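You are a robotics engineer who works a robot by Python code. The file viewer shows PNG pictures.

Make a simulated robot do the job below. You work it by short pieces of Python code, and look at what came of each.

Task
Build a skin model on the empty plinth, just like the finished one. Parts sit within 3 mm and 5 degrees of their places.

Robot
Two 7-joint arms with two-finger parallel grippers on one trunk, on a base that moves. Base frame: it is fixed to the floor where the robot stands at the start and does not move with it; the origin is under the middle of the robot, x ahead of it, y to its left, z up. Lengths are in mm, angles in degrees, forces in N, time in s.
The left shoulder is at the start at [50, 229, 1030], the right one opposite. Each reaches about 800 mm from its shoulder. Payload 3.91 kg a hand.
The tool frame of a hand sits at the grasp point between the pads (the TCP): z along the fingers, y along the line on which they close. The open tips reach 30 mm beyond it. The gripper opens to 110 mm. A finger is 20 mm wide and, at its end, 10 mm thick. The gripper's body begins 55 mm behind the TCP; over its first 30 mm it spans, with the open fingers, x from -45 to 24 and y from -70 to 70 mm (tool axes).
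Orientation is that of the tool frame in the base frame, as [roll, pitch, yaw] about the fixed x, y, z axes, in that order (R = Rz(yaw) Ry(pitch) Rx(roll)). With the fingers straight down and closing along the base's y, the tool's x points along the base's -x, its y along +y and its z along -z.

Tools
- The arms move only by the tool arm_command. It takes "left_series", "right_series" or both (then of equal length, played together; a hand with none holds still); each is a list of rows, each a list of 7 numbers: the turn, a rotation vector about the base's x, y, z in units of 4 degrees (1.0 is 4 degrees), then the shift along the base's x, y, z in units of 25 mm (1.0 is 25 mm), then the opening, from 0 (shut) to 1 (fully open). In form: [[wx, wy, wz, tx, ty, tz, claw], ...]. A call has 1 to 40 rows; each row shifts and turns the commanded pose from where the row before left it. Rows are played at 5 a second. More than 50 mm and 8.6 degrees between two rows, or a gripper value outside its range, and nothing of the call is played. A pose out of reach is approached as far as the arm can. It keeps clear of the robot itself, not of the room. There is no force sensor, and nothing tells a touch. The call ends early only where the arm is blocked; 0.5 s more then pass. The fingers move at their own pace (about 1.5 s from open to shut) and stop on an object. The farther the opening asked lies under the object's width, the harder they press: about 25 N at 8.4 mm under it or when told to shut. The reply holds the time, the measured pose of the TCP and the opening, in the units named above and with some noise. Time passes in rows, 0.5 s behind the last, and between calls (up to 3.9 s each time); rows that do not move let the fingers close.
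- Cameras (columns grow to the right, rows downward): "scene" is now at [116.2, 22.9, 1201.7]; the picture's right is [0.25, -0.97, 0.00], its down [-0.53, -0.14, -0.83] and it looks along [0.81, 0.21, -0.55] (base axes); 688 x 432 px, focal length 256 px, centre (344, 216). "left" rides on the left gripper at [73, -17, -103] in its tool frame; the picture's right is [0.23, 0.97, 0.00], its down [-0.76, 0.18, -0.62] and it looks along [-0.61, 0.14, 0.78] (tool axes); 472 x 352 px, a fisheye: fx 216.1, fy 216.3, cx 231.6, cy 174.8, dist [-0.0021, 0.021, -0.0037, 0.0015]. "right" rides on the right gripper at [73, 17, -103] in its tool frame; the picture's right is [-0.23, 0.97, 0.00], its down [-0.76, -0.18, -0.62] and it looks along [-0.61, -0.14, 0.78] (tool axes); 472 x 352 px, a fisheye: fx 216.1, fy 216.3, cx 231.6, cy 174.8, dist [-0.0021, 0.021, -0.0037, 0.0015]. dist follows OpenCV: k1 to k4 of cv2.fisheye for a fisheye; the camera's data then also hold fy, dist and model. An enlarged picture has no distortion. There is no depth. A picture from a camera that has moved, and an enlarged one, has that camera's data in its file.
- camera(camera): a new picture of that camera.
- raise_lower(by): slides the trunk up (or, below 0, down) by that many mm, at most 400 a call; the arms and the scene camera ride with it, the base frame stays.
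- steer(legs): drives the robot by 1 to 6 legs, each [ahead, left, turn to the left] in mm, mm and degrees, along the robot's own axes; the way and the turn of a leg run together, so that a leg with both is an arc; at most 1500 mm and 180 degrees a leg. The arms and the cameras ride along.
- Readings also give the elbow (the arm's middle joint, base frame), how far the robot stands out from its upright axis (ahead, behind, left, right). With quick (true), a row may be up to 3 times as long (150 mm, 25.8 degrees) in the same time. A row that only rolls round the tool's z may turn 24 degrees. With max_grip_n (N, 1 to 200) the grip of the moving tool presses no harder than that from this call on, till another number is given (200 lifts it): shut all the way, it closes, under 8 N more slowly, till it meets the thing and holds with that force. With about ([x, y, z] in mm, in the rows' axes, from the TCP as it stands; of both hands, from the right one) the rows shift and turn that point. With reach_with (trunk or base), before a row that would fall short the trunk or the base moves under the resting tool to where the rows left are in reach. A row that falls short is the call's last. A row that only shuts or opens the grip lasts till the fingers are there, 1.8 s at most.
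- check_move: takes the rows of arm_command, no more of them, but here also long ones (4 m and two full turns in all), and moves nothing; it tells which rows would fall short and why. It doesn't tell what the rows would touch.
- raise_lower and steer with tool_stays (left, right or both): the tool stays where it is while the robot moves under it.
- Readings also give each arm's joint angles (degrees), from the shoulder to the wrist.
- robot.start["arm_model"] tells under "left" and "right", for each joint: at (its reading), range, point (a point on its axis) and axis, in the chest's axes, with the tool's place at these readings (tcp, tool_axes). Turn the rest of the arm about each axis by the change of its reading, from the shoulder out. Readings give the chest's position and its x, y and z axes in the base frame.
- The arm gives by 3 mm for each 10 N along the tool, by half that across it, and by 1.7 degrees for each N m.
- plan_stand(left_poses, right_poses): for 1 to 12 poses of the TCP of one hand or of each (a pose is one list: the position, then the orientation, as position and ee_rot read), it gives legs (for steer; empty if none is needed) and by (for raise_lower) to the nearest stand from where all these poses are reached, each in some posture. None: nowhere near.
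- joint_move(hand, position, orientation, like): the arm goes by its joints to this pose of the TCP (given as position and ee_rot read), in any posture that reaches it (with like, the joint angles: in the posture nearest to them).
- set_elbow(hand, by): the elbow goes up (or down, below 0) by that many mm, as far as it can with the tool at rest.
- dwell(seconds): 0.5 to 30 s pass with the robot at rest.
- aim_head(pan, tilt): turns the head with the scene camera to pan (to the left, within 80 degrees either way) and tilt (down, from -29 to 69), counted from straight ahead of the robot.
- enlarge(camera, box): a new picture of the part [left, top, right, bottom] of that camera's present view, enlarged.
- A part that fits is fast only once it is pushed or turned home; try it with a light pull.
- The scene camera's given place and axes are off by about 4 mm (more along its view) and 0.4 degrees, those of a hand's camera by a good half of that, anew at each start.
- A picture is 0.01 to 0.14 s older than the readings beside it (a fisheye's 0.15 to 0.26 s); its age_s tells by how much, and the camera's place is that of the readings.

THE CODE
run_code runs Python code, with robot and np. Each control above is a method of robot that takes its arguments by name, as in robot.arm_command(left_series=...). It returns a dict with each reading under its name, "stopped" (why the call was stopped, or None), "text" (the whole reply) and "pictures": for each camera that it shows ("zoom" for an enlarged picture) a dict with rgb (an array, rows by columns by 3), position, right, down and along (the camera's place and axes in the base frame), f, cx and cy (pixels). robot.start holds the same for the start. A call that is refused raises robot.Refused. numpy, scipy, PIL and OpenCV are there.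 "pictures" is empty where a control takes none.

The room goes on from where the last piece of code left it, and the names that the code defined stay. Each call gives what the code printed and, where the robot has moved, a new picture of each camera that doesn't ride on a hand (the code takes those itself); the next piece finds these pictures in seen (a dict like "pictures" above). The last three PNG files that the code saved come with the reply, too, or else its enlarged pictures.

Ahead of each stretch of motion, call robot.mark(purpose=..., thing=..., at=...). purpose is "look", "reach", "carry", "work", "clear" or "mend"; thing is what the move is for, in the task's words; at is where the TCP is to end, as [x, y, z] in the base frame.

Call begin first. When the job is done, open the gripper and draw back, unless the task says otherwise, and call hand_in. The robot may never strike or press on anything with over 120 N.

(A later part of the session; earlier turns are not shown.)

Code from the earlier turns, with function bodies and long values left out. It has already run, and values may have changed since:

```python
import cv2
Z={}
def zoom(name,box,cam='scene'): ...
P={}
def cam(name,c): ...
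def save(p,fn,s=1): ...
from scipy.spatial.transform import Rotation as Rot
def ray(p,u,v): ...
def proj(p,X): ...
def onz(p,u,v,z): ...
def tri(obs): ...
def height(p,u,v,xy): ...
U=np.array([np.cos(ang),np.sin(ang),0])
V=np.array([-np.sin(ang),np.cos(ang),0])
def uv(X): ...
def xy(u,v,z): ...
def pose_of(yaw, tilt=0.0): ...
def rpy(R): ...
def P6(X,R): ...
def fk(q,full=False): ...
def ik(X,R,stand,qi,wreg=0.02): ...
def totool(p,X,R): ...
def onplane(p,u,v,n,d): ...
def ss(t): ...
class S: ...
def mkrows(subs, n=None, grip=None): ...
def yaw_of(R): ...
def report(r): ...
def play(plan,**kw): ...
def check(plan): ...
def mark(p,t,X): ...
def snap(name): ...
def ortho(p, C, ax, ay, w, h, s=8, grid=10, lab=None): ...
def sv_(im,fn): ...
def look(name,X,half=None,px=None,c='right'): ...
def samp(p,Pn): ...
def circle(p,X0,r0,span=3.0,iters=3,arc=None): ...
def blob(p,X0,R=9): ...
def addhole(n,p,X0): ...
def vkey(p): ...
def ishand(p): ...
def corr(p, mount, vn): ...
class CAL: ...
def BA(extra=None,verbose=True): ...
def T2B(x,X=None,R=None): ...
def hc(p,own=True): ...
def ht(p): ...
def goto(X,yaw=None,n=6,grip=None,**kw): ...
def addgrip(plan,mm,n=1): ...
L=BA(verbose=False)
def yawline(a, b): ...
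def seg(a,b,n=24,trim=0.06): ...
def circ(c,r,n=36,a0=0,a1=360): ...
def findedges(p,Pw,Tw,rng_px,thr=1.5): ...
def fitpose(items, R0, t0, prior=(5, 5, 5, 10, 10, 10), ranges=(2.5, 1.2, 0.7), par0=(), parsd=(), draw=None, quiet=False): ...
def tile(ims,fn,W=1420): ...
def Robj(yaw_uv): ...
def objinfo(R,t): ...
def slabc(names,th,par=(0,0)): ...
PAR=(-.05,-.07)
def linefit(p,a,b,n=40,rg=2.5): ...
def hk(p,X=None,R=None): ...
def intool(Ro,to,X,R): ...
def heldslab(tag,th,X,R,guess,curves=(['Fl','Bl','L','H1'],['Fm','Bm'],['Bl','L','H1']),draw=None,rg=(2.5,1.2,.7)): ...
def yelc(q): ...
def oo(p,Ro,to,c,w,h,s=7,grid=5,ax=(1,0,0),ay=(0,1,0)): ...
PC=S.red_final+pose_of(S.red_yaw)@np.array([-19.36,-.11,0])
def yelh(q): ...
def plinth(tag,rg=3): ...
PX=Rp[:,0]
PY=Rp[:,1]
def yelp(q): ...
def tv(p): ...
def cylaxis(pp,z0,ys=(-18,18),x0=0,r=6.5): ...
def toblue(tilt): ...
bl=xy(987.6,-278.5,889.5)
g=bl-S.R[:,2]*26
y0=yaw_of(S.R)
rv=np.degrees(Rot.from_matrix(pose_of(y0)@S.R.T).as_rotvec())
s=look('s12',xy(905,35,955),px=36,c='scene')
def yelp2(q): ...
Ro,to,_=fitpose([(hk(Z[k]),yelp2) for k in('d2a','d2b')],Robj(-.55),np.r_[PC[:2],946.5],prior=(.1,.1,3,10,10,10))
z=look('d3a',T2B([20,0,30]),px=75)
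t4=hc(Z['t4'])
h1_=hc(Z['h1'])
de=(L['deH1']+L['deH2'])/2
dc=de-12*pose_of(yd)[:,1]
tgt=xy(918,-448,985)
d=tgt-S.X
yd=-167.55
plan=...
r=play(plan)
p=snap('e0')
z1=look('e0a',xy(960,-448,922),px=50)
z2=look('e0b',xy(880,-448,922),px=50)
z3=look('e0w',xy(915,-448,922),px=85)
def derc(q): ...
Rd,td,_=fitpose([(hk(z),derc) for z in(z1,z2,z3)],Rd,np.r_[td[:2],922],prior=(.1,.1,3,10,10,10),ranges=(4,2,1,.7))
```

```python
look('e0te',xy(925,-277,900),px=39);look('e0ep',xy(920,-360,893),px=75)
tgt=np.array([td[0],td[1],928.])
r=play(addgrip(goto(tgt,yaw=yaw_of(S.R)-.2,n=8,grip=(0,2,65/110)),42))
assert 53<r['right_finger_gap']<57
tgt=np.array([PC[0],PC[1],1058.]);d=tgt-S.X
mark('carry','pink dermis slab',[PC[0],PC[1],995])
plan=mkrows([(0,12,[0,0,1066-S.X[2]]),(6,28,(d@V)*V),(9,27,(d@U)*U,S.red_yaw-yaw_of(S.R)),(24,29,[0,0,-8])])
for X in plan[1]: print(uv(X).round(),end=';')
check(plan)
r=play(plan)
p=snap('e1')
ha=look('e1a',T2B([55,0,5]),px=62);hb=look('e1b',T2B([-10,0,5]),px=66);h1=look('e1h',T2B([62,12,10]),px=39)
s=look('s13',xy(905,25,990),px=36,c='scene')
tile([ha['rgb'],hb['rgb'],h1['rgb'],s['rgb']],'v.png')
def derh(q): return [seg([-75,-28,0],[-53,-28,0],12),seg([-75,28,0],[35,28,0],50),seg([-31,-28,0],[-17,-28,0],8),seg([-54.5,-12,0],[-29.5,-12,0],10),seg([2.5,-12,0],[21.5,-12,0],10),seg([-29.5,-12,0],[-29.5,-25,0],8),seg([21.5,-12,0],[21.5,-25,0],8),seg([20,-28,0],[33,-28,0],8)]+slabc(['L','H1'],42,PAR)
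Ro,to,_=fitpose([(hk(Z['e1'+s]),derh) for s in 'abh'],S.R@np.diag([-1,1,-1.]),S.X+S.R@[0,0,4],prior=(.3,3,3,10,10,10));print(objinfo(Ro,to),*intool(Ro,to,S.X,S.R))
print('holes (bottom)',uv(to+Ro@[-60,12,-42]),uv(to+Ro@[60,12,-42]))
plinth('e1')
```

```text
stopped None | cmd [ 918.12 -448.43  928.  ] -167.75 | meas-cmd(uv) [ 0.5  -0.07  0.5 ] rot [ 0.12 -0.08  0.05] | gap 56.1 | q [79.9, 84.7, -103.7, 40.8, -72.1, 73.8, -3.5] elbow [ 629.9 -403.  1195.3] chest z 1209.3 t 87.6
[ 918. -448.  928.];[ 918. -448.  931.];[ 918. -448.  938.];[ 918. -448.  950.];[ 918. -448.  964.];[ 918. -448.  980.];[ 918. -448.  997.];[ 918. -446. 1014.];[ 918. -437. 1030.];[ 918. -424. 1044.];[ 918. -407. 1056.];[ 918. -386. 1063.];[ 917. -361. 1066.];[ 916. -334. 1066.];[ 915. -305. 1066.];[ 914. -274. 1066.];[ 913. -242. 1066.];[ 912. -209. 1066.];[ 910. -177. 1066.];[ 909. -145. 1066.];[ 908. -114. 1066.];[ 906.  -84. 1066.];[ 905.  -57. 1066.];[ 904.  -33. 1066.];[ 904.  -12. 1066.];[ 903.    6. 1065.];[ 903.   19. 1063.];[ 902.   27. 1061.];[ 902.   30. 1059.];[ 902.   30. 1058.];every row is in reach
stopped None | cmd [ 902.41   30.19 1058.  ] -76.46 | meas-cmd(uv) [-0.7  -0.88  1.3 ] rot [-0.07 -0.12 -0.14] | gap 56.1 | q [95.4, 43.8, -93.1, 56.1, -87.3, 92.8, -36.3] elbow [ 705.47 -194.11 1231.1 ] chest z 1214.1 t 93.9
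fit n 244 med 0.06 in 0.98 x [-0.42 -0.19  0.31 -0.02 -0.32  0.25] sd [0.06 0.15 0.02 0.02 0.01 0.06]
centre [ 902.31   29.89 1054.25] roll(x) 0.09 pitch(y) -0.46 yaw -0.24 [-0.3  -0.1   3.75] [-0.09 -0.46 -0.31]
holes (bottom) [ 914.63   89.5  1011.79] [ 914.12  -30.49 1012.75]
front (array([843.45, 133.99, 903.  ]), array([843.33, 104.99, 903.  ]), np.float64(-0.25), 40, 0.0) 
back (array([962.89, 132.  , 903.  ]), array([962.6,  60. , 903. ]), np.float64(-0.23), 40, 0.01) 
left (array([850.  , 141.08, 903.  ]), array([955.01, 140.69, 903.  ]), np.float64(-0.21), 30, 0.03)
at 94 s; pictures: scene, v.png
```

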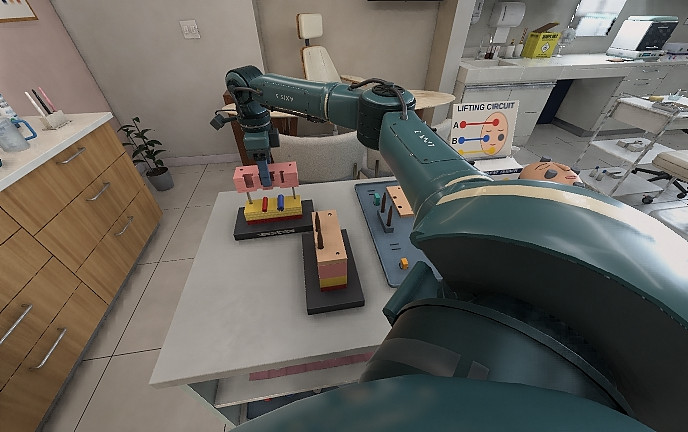

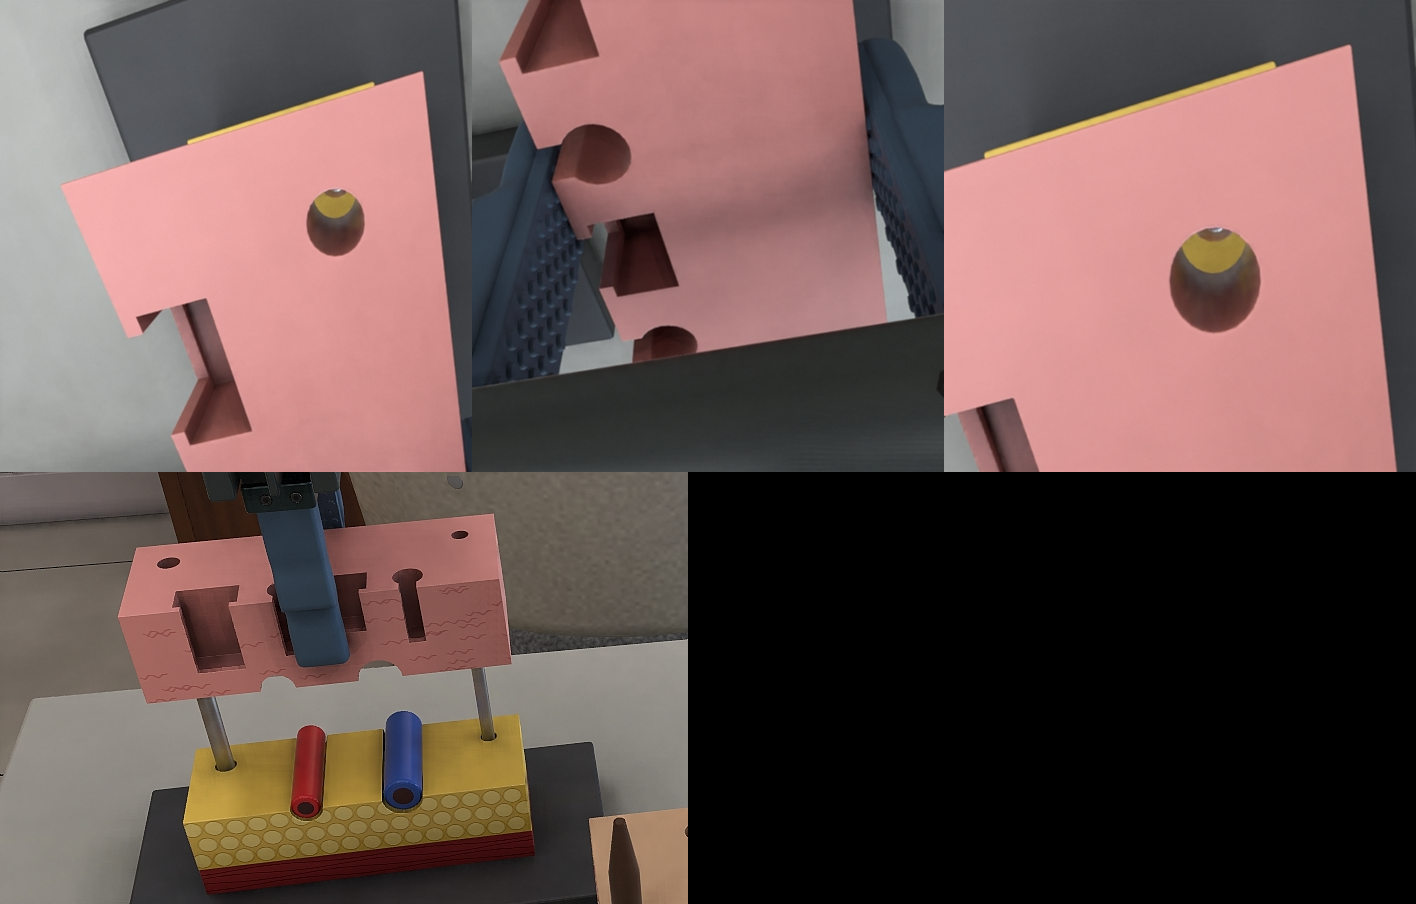

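```python
zz=hk(Z['e1h'])
print('post edge',uv(onz(zz,1216-944,240,995.5)),'b1 same edge',uv(onz(hk(Z['b1h']),1217-944,268,995.5)))
e_now=uv(onz(zz,1216-944,240,995.5));e_ref=uv(onz(hk(Z['b1h']),1217-944,268,995.5))
dv=float(np.clip(91.0+(e_now[1]-e_ref[1])-89.65,0,2));print(dv)
zf=947+45.75+0.8
r=play(mkrows([(0,3,dv*V),(1,9,[0,0,-26]),(6,15,[0,0,zf-S.X[2]+26])]))
p=snap('e2')
ha=look('e2a',T2B([45,0,10]),px=75)
s=look('s14',xy(905,25,965),px=33,c='scene')
tile([ha['rgb'],s['rgb']],'v.png')
```

```text
post edge [914.61  87.09 995.5 ] b1 same edge [914.    87.15 995.5 ]
1.2885440515301667
stopped None | cmd [902.41  31.48 993.55] -76.46 | meas-cmd(uv) [-2.01  0.02  2.05] rot [ 0.02 -0.1  -0.04] | gap 56.1 | q [88.8, 43.7, -93.6, 55.8, -88.2, 85.7, -36.4] elbow [ 705.63 -197.55 1205.6 ] chest z 1214.1 t 97.2
at 97 s; pictures: scene, v.png
```

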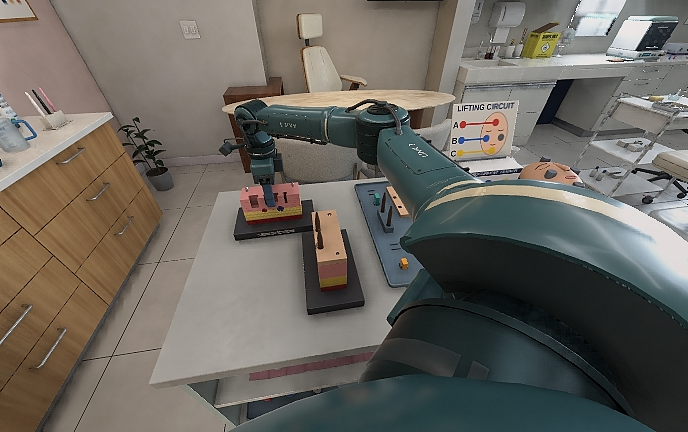

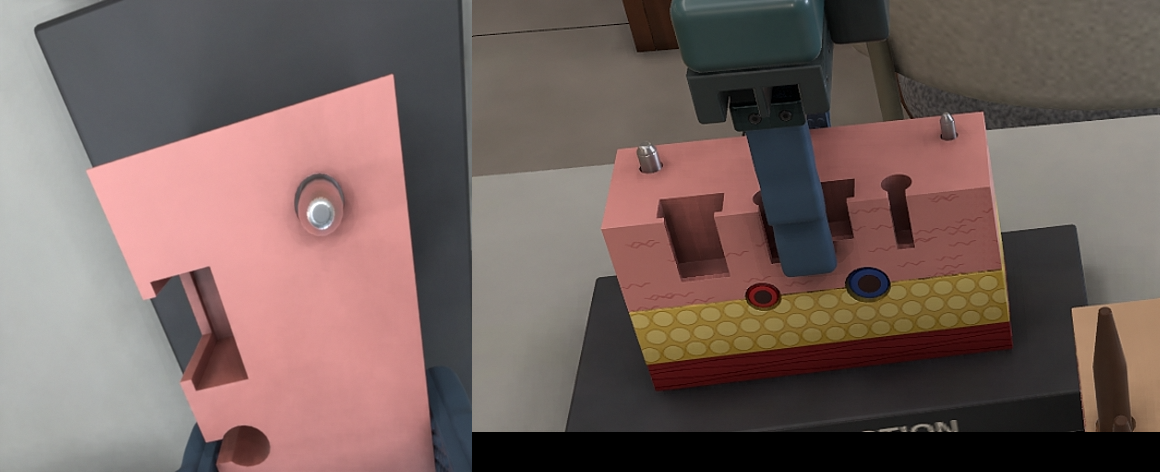

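```python
mark('clear','pink dermis slab',S.X+[0,0,50])
r=play(([[0,0,0,0,0,0,68/110]],[S.X],[S.R]))
ims=[]
for k in('d0te','e0te'): ims.append(ortho(hk(Z[k]),xy(927,-279,911),-V,U,45,60,s=10,grid=5,lab=(-1,1)))
ims.append(ortho(hc(Z['s11']),xy(927,-279,911),-V,U,45,60,s=10,grid=5,lab=(-1,1)))
s=look('s15',xy(680,-272,890),px=20,c='scene')
for p in(hc(Z['h3']),hk(P['b0']),hc(Z['t5'])): ims.append(ortho(p,xy(668,-273,900),-V,U,45,60,s=10,grid=5,lab=(-1,1)))
tile(ims,'top.png');tile([Z['d0te']['rgb'],Z['e0te']['rgb'],s['rgb']],'v.png')
```

```text
stopped None | cmd [902.41  31.48 993.55] -76.46 | meas-cmd(uv) [-0.04 -0.79  0.65] rot [ 0.1   0.02 -0.04] | gap 68.0 | q [88.6, 43.7, -93.5, 55.7, -88.2, 85.6, -36.5] elbow [ 705.63 -197.55 1205.6 ] chest z 1214.1 t 97.8
at 98 s; pictures: scene, top.png, v.png
```

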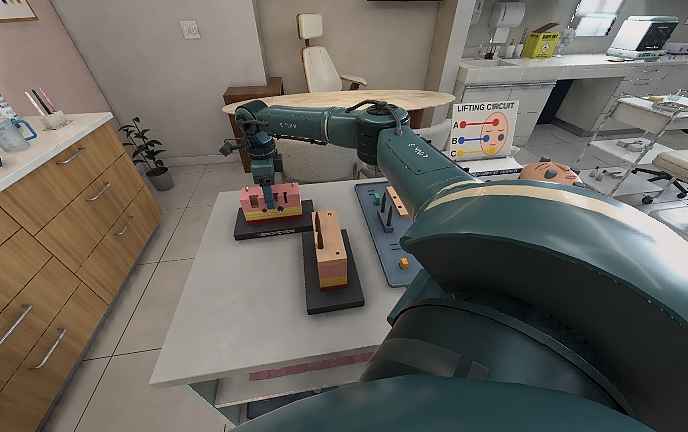

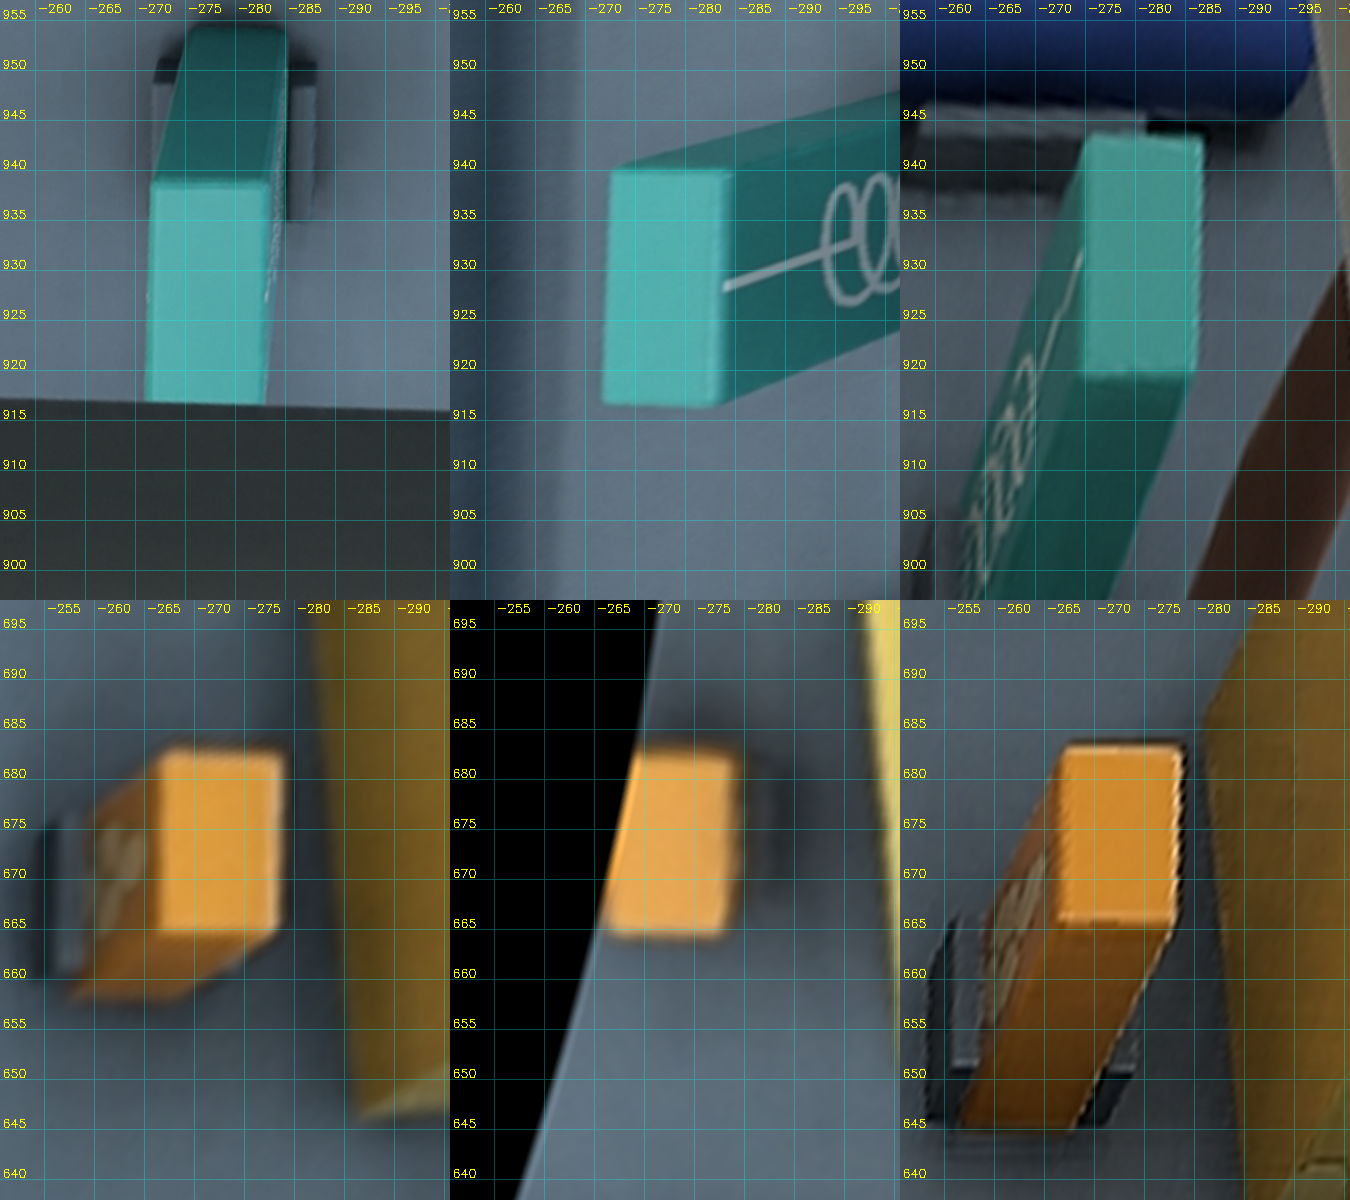

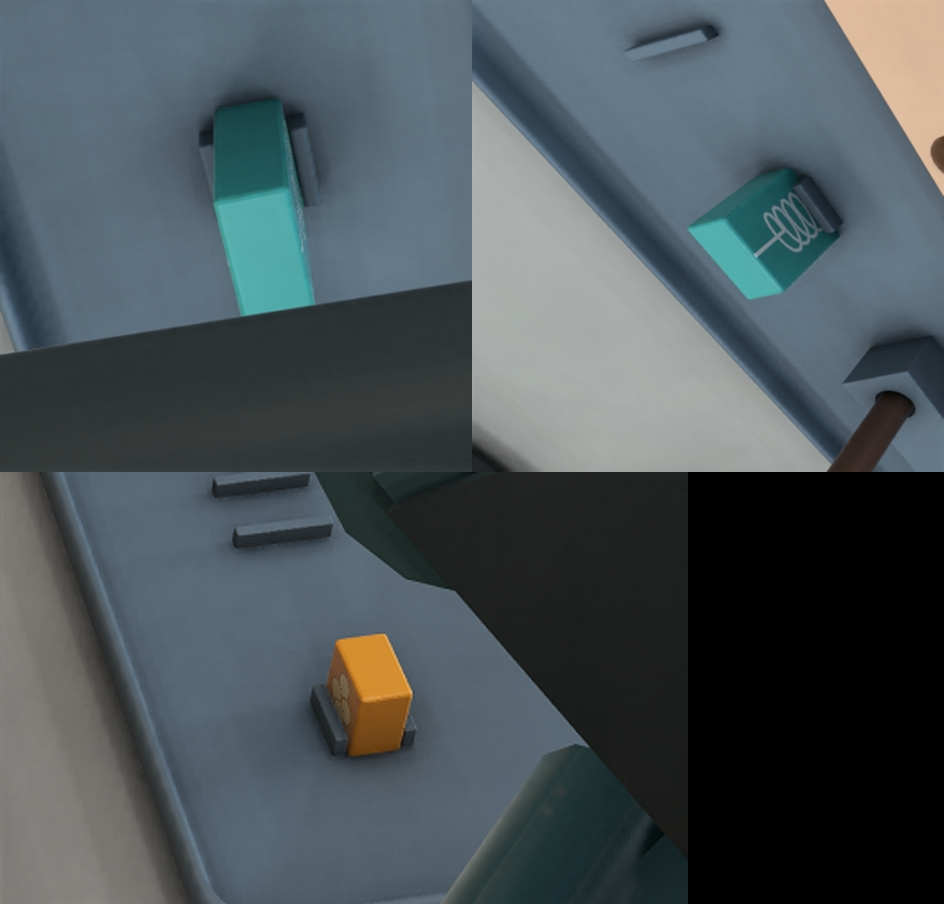

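```python
tgt=xy(928.3,-278,962);d=tgt-S.X;yt=14.1-1.6-180
mark('reach','teal sweat gland',[tgt[0],tgt[1],933])
plan=mkrows([(0,6,[0,0,1044-S.X[2]]),(4,21,[d[0],d[1],0],yt-yaw_of(S.R)),(15,24,[0,0,962-1044])],grip=(6,14,28/110))
for X in plan[1]: print(uv(X).round(),end=';')
r=play(plan)
p=snap('f0');z=look('f0a',xy(928,-278,905),px=39)
sv_(np.hstack([cv2.resize(z['rgb'],(720,720)),ortho(hk(z),xy(930,-278,911.5),-V,U,45,60,s=12,grid=5,lab=(-1,1))]),'v.png')
```

```text
[902.  31. 994.];[902.  31. 997.];[ 902.   31. 1007.];[ 902.   31. 1019.];[ 902.   31. 1031.];[ 903.   28. 1040.];[ 903.   20. 1044.];[ 905.    6. 1044.];[ 906.  -12. 1044.];[ 908.  -33. 1044.];[ 910.  -57. 1044.];[ 912.  -83. 1044.];[ 914. -110. 1044.];[ 916. -137. 1044.];[ 919. -164. 1044.];[ 921. -190. 1044.];[ 923. -213. 1041.];[ 925. -235. 1034.];[ 926. -252. 1023.];[ 927. -266. 1010.];[ 928. -275.  996.];[ 928. -278.  983.];[ 928. -278.  972.];[ 928. -278.  965.];[ 928. -278.  962.];stopped None | cmd [ 928.3 -278.   962. ] -167.5 | meas-cmd(uv) [-1.23 -1.78  1.1 ] rot [-0.22  0.05  0.1 ] | gap 27.7 | q [83.1, 79.4, -93.4, 62.6, -86.5, 80.5, 25.4] elbow [ 649.31 -378.28 1202.  ] chest z 1214.1 t 103.1
at 103 s; pictures: scene, v.png
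```

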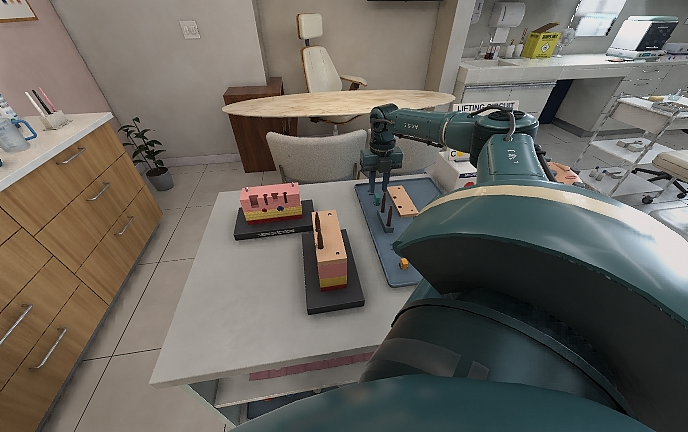

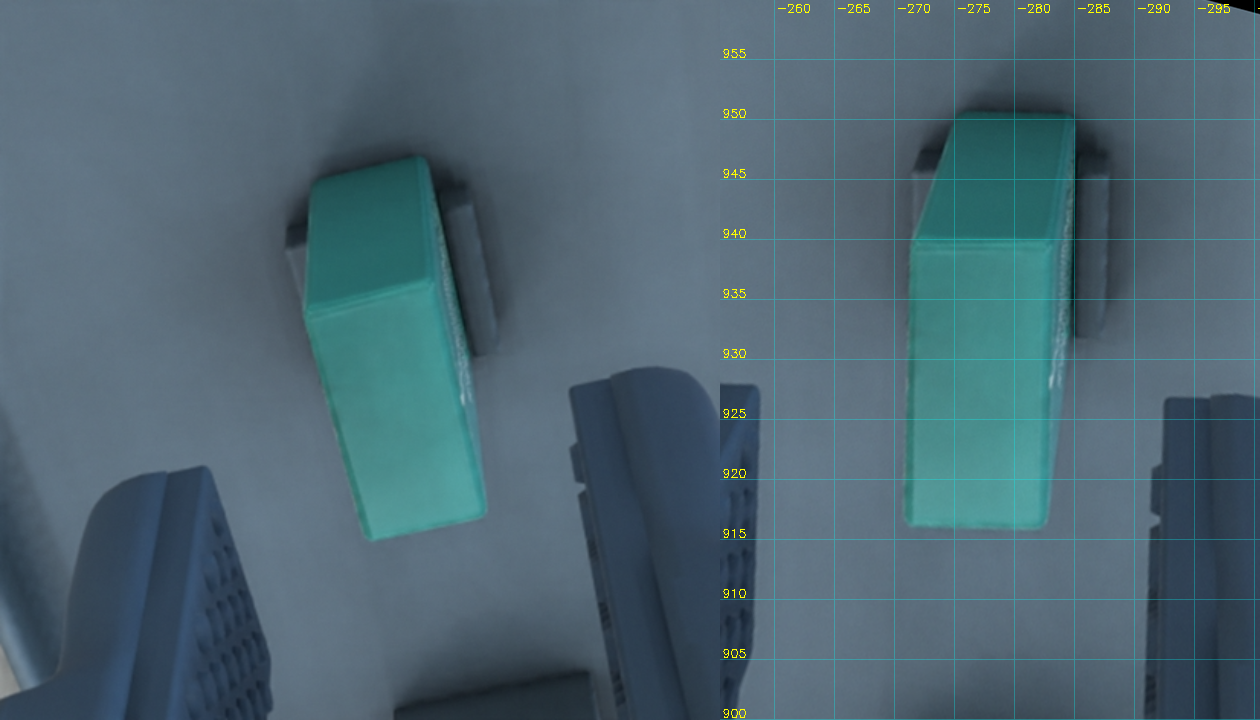

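```python
r=play(addgrip(goto(xy(928.1,-277.15,932.5),n=6,grip=(0,3,21/110)),0))
assert 9<r['right_finger_gap']<13
PC2=xy(902.4,31.0,0)
tgt=PC2+42*PX-18.5*PY;tgt[2]=1047;d=tgt-S.X
mark('carry','teal sweat gland',[tgt[0],tgt[1],1021])
plan=mkrows([(0,11,[0,0,1064-S.X[2]]),(5,23,[d[0],d[1],0],S.red_yaw-yaw_of(S.R)),(20,25,[0,0,1047-1064])])
for X in plan[1]: print(uv(X).round(),end=';')
r=play(plan)
p=snap('f1');z=look('f1a',T2B([8,0,48]),px=39);z2=look('f1b',T2B([15,15,58]),px=75)
s=look('s16',xy(885,60,1000),px=22,c='scene')
tile([cv2.resize(z['rgb'],(700,700)),cv2.resize(z2['rgb'],(700,700)),s['rgb']],'v.png')
```

```text
stopped None | cmd [ 928.1  -277.15  932.5 ] -167.5 | meas-cmd(uv) [-0.3  -0.96 -2.7 ] rot [-0.12  0.08  0.  ] | gap 11.0 | q [78.8, 78.0, -94.4, 60.8, -84.4, 75.6, 24.6] elbow [ 654.19 -371.57 1197.3 ] chest z 1214.1 t 105.0
[ 928. -277.  932.];[ 928. -277.  936.];[ 928. -277.  944.];[ 928. -277.  957.];[ 928. -277.  972.];[ 928. -277.  989.];[ 928. -274. 1007.];[ 927. -265. 1024.];[ 925. -251. 1040.];[ 923. -233. 1053.];[ 920. -211. 1061.];[ 917. -186. 1064.];[ 913. -159. 1064.];[ 910. -131. 1064.];[ 906. -102. 1064.];[ 903.  -73. 1064.];[ 899.  -45. 1064.];[ 896.  -18. 1064.];[ 893.    7. 1064.];[ 890.   29. 1064.];[ 888.   47. 1064.];[ 886.   61. 1062.];[ 885.   70. 1058.];[ 884.   73. 1053.];[ 884.   73. 1049.];[ 884.   73. 1047.];stopped None | cmd [ 884.31   73.18 1047.  ] -76.46 | meas-cmd(uv) [-0.35 -0.43  0.9 ] rot [-0.14  0.17 -0.14] | gap 11.0 | q [91.5, 38.0, -87.2, 53.8, -91.2, 93.8, -32.7] elbow [ 700.07 -163.88 1216.1 ] chest z 1213.1 t 110.3
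at 110 s; pictures: scene, v.png
```

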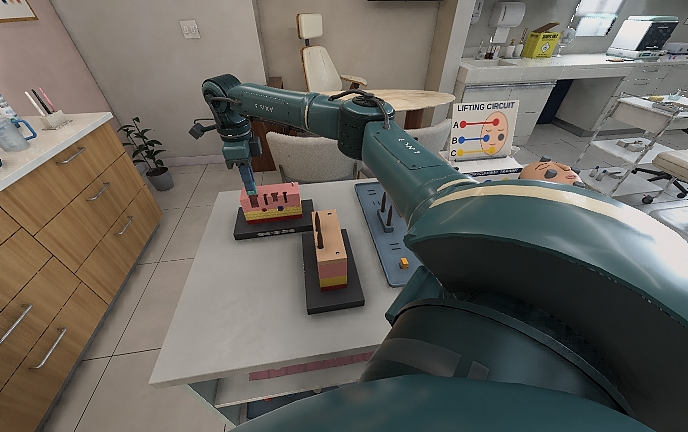

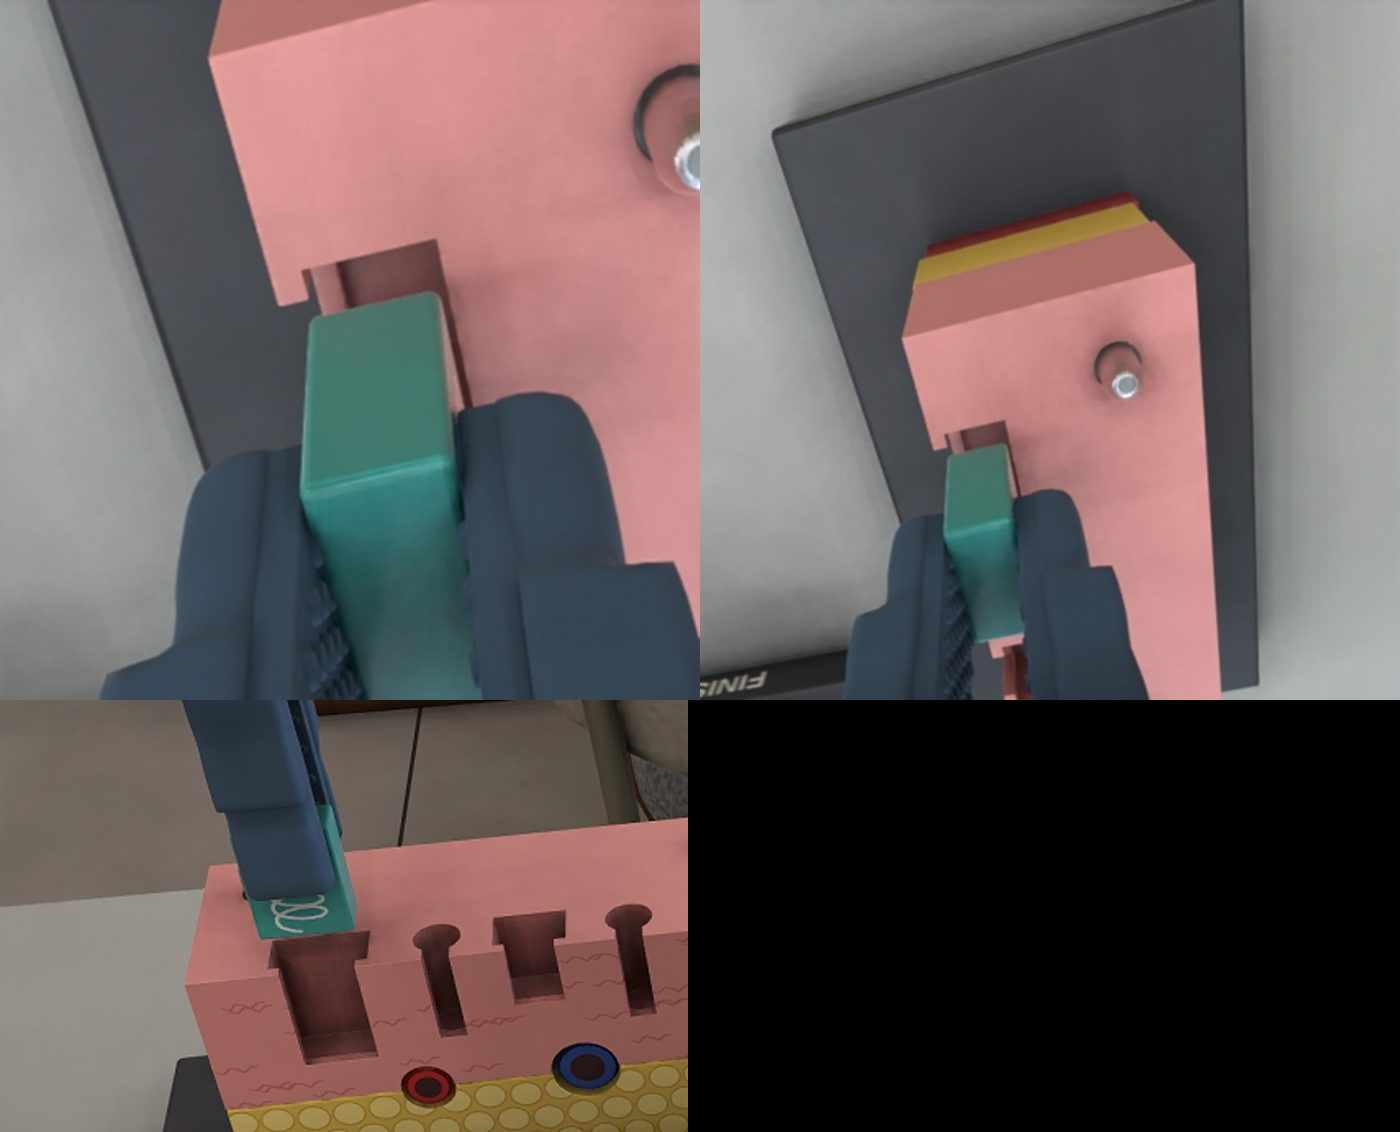

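```python
def der_hand(q): return [seg([-75,-28,0],[-53,-28,0],14),seg([-75,28,0],[40,28,0],60),seg([-75,-28,0],[-75,28,0],30),seg([-54.5,-12,0],[-54.5,-25,0],10,.15)]+slabc(['H1'],42,PAR)
def der_scene(q): return [seg([-75,-28,0],[-75,28,0],20),seg([-30,28,0],[70,28,0],40),seg([-75,28,0],[-66,28,0],5),seg([2.5,-12,0],[21.5,-12,0],10),seg([21.5,-12,0],[21.5,-25,0],8,.1),seg([-29.5,-12,0],[-29.5,-25,0],8,.1),seg([-54.5,-12,0],[-54.5,-25,0],8,.1),seg([2.5,-12,0],[2.5,-25,0],8,.1),circ([-12,-18.5,0],6.2,20,-30,210),circ([38,-18.5,0],6.2,20,-30,210),seg([-75,-28,0],[-75,-28,-42],20),seg([-75,-28,-42],[-31,-28,-42],20),seg([-13,-28,-42],[10,-28,-42],12),seg([31,-28,-42],[75,-28,-42],20),seg([-51.5,-28,0],[-51.5,-28,-29],12),seg([-15.5,-28,0],[-15.5,-28,-25],12),seg([34.5,-28,0],[34.5,-28,-25],12)]
def boxsil(W,D,H,cam,edges,r=0.8):
    # box with top centre at the origin; edges named by two faces out of L R F B T U; silhouette of the rounded edge as seen from cam
    N=dict(L=(-1,0,0),R=(1,0,0),F=(0,-1,0),B=(0,1,0),T=(0,0,1),U=(0,0,-1));h=np.array([W/2-r,D/2-r,H/2-r]);c=np.array([0,0,-H/2]);out=[]
    for e in edges:
        lo,hi=(e[1],e[2]) if isinstance(e,tuple) else(-.85,.85);nm=e[0] if isinstance(e,tuple) else e
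        a,b=np.array(N[nm[0]],float),np.array(N[nm[1]],float);t=np.abs(np.cross(a,b));m=c+(a+b)*h
        v=cam-m;sa,sb=a@v>0,b@v>0
        if sa and sb: n=(a+b)/np.sqrt(2)
        else:
            n=np.cross(t,v);n/=np.linalg.norm(n);n*=np.sign(n@(a+b))
        out.append(seg(m+r*n+t*h*lo,m+r*n+t*h*hi,14,0))
    return out
def fitder(hp,sp,z=989):
    Rh,th,_=fitpose([(hk(Z[k]),der_hand) for k in hp],Robj(-.4),np.r_[PC2[:2],z],prior=(.15,.15,3,10,10,10),ranges=(3,1.5,.7));print('hand ',objinfo(Rh,th))
    Rs,ts,_=fitpose([(hc(Z[sp]),der_scene)],Robj(-.6),np.r_[PC2[:2],z],prior=(.1,.1,.3,10,10,10),ranges=(3,1.5,.7),draw='fit2.png');print('scene',objinfo(Rs,ts))
    return Rh,th,Rs,ts
Rh,th,Rs,ts=fitder(['f1a','f1b'],'s16')
ph=[totool(hk(Z[k]),th,Rh) for k in('f1a','f1b')];ps=totool(hc(Z['s16']),ts,Rs)
g0=Rh.T@(S.X+S.R@[0,0,19.5]-th);print('guess',g0)
eh=['LU','LF','RT','LT',('FT',-.85,-.5)];es=['FU',('LF',-.85,-.4),'RB','RU']
its=[(p_,(lambda p_:lambda q:boxsil(24,12,q[0],p_['position']-g0,eh))(p_)) for p_ in ph]+[(ps,lambda q:boxsil(24,12,q[0],ps['position']-g0,es))]
Rg,tg,par=fitpose(its,np.eye(3),g0,prior=(.5,2,.4,5,.5,5),par0=(30,),parsd=(1,),ranges=(2.5,1.2,.6),draw='fit.png')
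print('gland top',tg,'bottom',tg+Rg@[0,0,-par[0]],par,Rot.from_matrix(Rg).as_euler('xyz',degrees=True))
```

```text
fit n 194 med 0.1 in 0.96 x [ 0.07 -0.53  0.21 -0.14 -0.32 -1.36] sd [0.17 0.24 0.05 0.05 0.05 0.2 ]
hand  centre [902.18  30.73 987.64] roll(x) 0.54 pitch(y) -0.06 yaw -0.20
fit n 241 med 0.18 in 1.0 x [ 0.07 -0.04  0.19 -0.37 -1.26  1.54] sd [0.06 0.06 0.09 0.31 0.16 0.23]
scene centre [901.73  29.87 990.54] roll(x) 0.05 pitch(y) 0.06 yaw -0.41
guess [-42.34 -17.65  40.07]
fit n 161 med 0.44 in 0.88 x [-0.65  0.53  1.35 -0.15  0.24  2.71 31.37] sd [0.15 0.21 0.46 0.1  0.09 0.2  0.21]
gland top [-42.49 -17.4   42.79] bottom [-42.78 -17.76  11.42] [31.37] [-0.65  0.53  1.34]
at 110 s; pictures: fit2.png, fit.png
```

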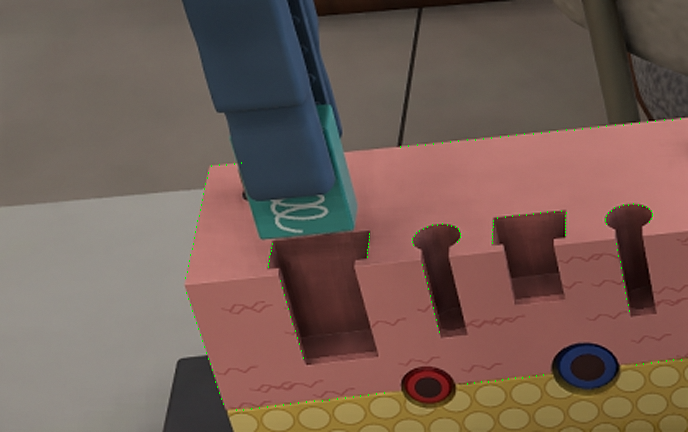

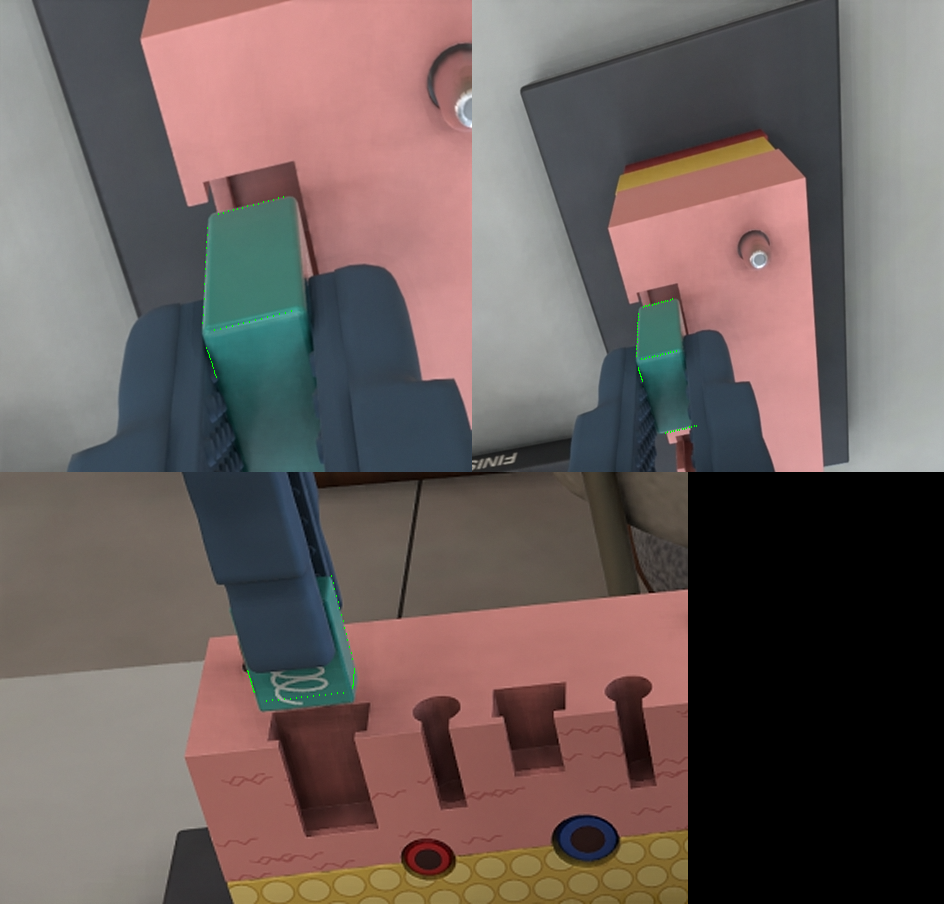

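```python
def chroma(p,w):
    q=dict(p);a=np.asarray(p['rgb']).astype(float);g=np.clip(128+a@np.array(w,float),0,255)
    q['rgb']=np.repeat(g[...,None],3,-1).astype(np.uint8);return q
ps2=chroma(ps,(-1,1,0))
eh=['LU','LF',('RT',-.85,.2),'LT',('FT',-.85,-.5)]
its=[(p_,(lambda p_:lambda q:boxsil(24,12,q[0],p_['position']-g0,eh))(p_)) for p_ in ph]+[(ps2,lambda q:boxsil(24,12,q[0],ps['position']-g0,es))]
Rg,tg,par=fitpose(its,np.eye(3),g0+[0,0,0],prior=(.3,2,.2,5,.5,5),par0=(30.5,),parsd=(1,),ranges=(2.0,1.0,.6),draw='fit.png')
print('gland top',tg,'bottom',tg+Rg@[0,0,-par[0]],par,Rot.from_matrix(Rg).as_euler('xyz',degrees=True))
print('tool axis in slab frame',Rh.T@(S.X+S.R@[0,0,50]-th),Rot.from_matrix(Rh.T@S.R@np.diag([-1,1,-1.])).as_euler('xyz',degrees=True))
```

```text
fit n 171 med 0.47 in 0.85 x [-0.72  0.49  0.1  -0.07  0.03  2.58 34.31] sd [0.16 0.17 0.24 0.08 0.06 0.17 0.19]
gland top [-42.42 -17.62  42.66] bottom [-42.71 -18.05   8.35] [34.31] [-0.72  0.49  0.09]
tool axis in slab frame [-42.38 -17.93   9.58] [-0.54  0.06 -0.36]
at 110 s; pictures: fit.png
```

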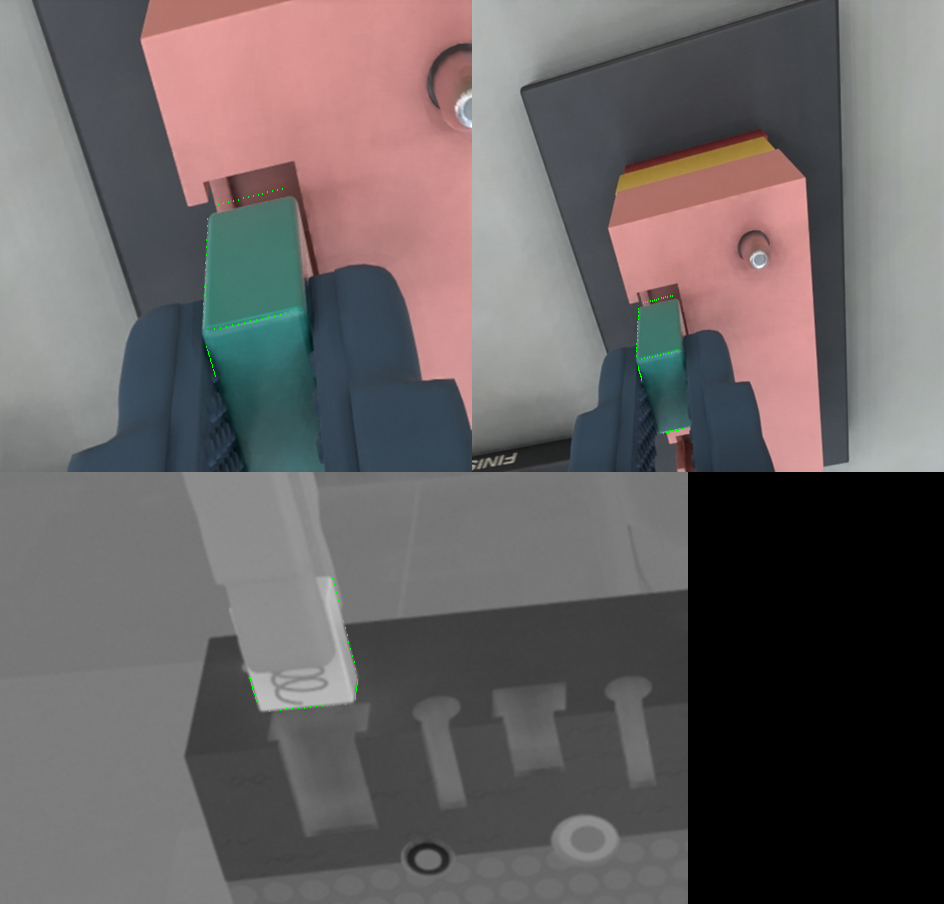

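```python
a=ortho(ph[0],[-52,-18.5,0],(1,0,0),(0,1,0),20,24,s=22,grid=2)
b=ortho(ph[0],[-52,-18.5,9],(1,0,0),(0,1,0),20,24,s=22,grid=2)
c=ortho(ps,[-42,-24.1,8],(1,0,0),(0,0,1),40,36,s=15,grid=2)
d_=ortho(ps,[-42,-18.5,0],(1,0,0),(0,1,0),40,26,s=15,grid=2)
tile([a,b,c,d_],'v.png',W=1250)
print(ph[0]['position'],ps['position'])
```

```text
[-116.83   -2.05  162.48] [  90.12 -589.5   384.6 ]
at 110 s; pictures: v.png
```

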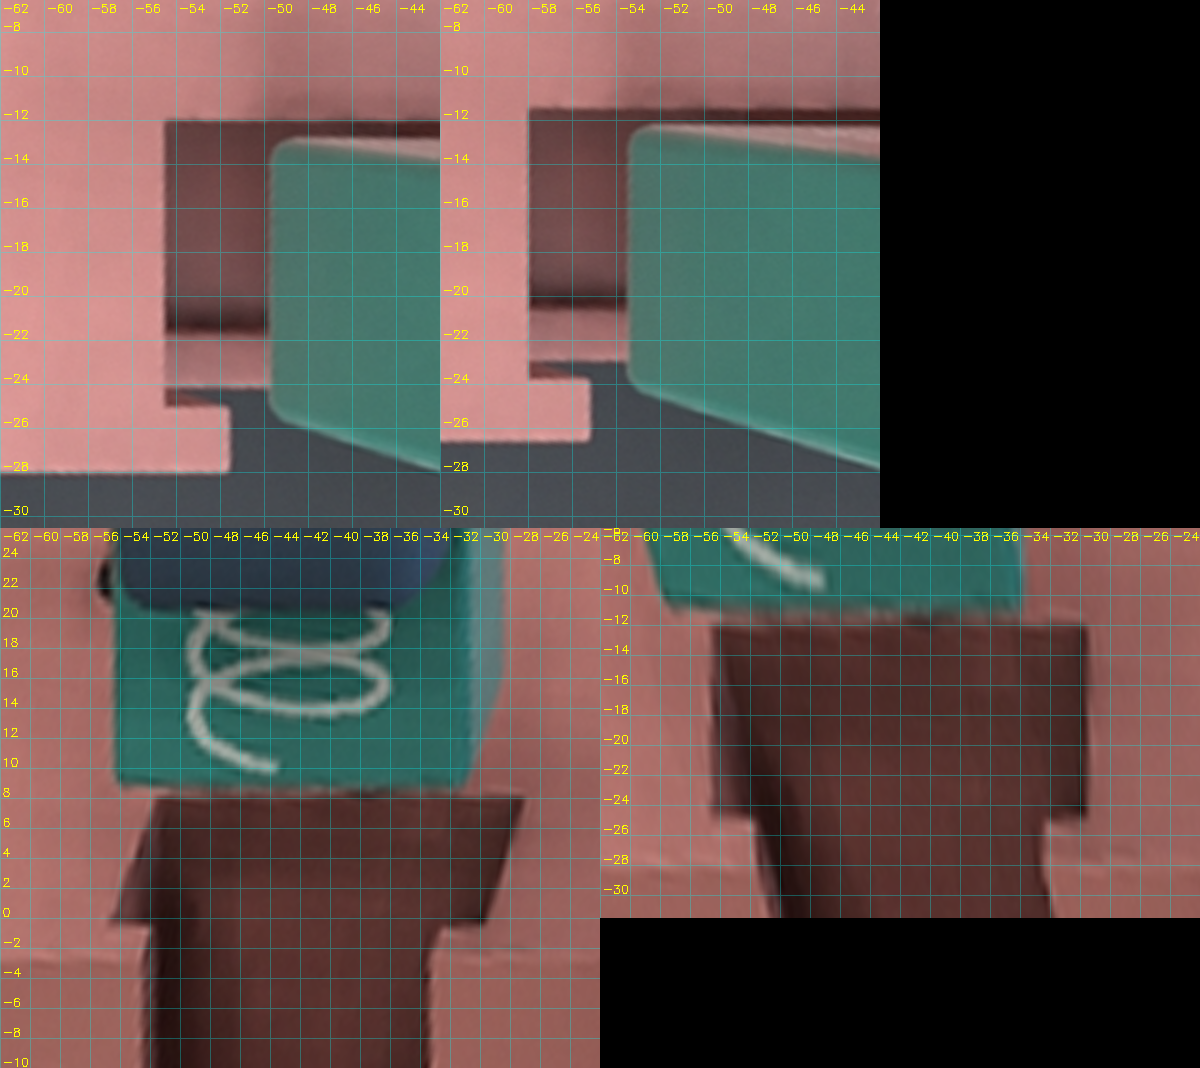

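```python
r=play(mkrows([(0,2,-0.3*PY),(0,11,[0,0,-28.4])]))
p=snap('f2');z=look('f2a',T2B([8,0,30]),px=45)
s=look('s17',xy(885,60,990),px=22,c='scene')
tile([z['rgb'],s['rgb']],'v.png')
```

```text
stopped None | cmd [ 884.01   73.18 1018.6 ] -76.46 | meas-cmd(uv) [-0.05 -0.43  3.1 ] rot [ 0.02 -0.1  -0.14] | gap 10.9 | q [88.8, 38.4, -87.5, 54.5, -91.7, 90.9, -32.4] elbow [ 705.52 -166.39 1208.1 ] chest z 1213.1 t 112.7
at 113 s; pictures: scene, v.png
```

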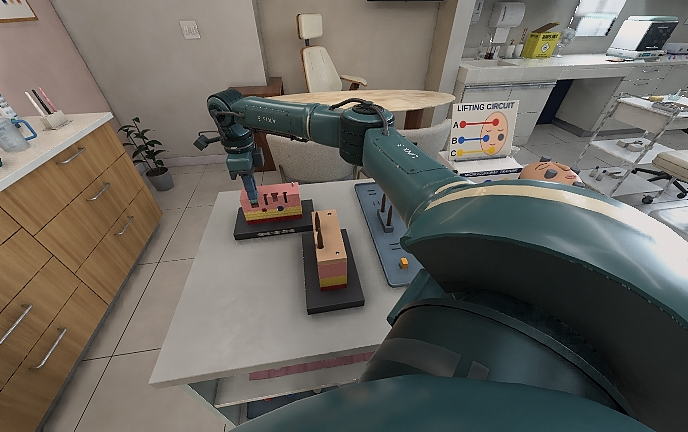

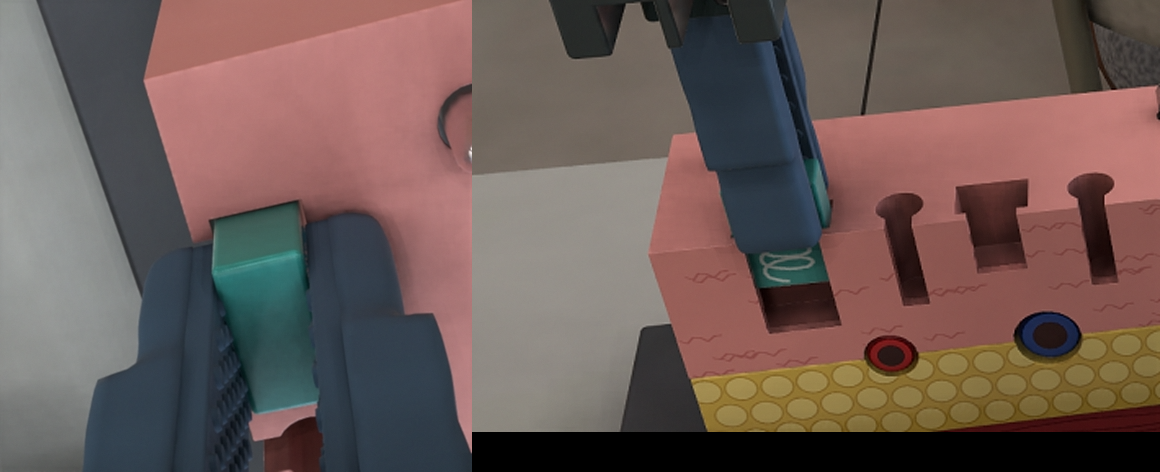

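```python
mark('clear','teal sweat gland',S.X+[0,0,30])
r=play(([[0,0,0,0,0,0,21/110]],[S.X],[S.R]))
p=snap('f3');z=look('f3a',T2B([8,0,30]),px=45)
s=look('s18',xy(885,60,990),px=22,c='scene')
tile([z['rgb'],s['rgb']],'v.png')
```

```text
stopped None | cmd [ 884.01   73.18 1018.6 ] -76.46 | meas-cmd(uv) [-0.27  0.34  4.2 ] rot [ 0.05 -0.19 -0.14] | gap 20.4 | q [88.9, 38.4, -87.5, 54.5, -91.9, 90.8, -32.3] elbow [ 705.52 -166.39 1208.1 ] chest z 1213.1 t 113.7
at 114 s; pictures: scene, v.png
```

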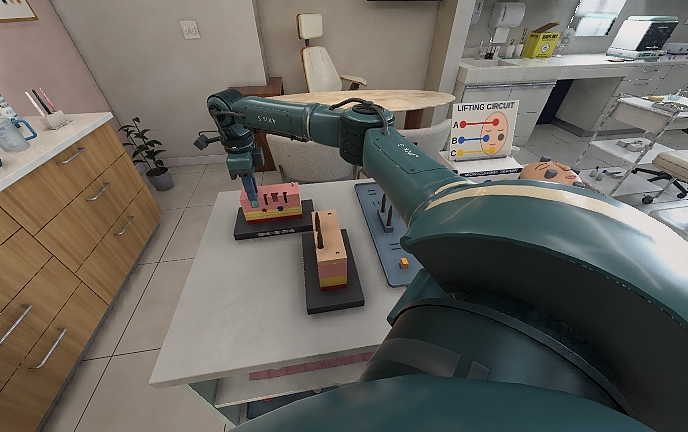

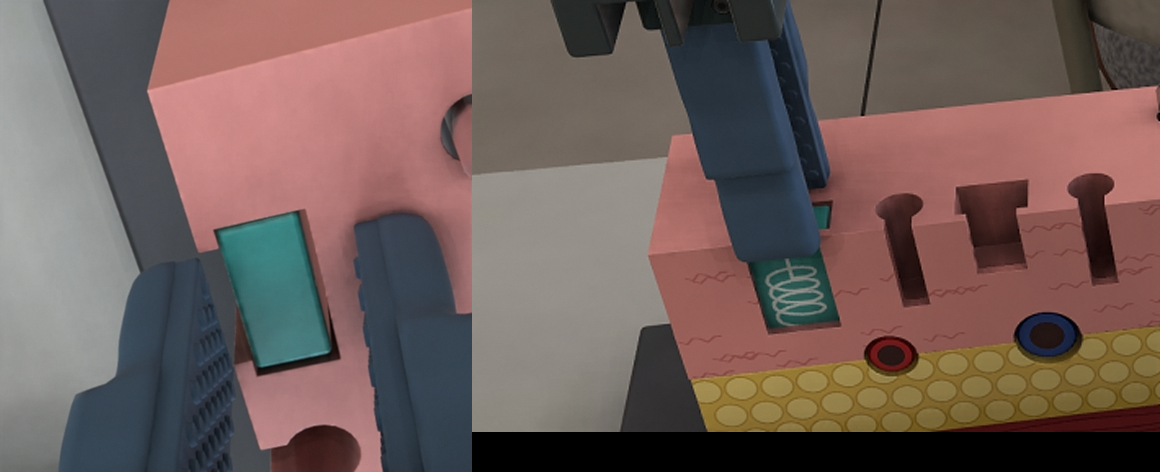

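```python
tgt=xy(673.3,-272,950);d=tgt-S.X;yt=14.1-1.6-180
mark('reach','orange sebaceous gland',[tgt[0],tgt[1],922])
plan=mkrows([(0,5,[0,0,1050-S.X[2]]),(2,20,(d@V)*V,yt-yaw_of(S.R)),(8,23,(d@U)*U),(16,27,[0,0,950-1050])],grip=(6,14,28/110))
for X in plan[1]: print(uv(X).round(),end=';')
check(plan)
r=play(plan)
p=snap('g0');z=look('g0a',xy(673,-272,895),px=39)
sv_(np.hstack([cv2.resize(z['rgb'],(720,720)),ortho(hk(z),xy(675,-272,899.5),-V,U,45,60,s=12,grid=5,lab=(-1,1))]),'v.png')
```

```text
[ 884.   73. 1019.];[ 884.   73. 1022.];[ 884.   73. 1030.];[ 884.   70. 1039.];[ 884.   61. 1047.];[ 884.   48. 1050.];[ 884.   30. 1050.];[ 884.    8. 1050.];[ 884.  -16. 1050.];[ 881.  -43. 1050.];[ 874.  -71. 1050.];[ 862.  -99. 1050.];[ 847. -128. 1050.];[ 829. -156. 1050.];[ 810. -183. 1050.];[ 789. -207. 1050.];[ 768. -228. 1050.];[ 747. -246. 1048.];[ 728. -260. 1041.];[ 710. -269. 1032.];[ 695. -272. 1020.];[ 684. -272. 1007.];[ 676. -272.  993.];[ 673. -272.  980.];[ 673. -272.  968.];[ 673. -272.  959.];[ 673. -272.  952.];[ 673. -272.  950.];every row is in reach
stopped None | cmd [ 673.3 -272.   950. ] -167.5 | meas-cmd(uv) [-0.66  0.15  0.9 ] rot [-0.02  0.1  -0.2 ] | gap 28.7 | q [85.1, 117.2, -101.9, 129.8, -98.8, 76.1, 56.1] elbow [ 488.08 -498.83 1214.1 ] chest z 1209.1 t 119.4
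at 119 s; pictures: scene, v.png
```

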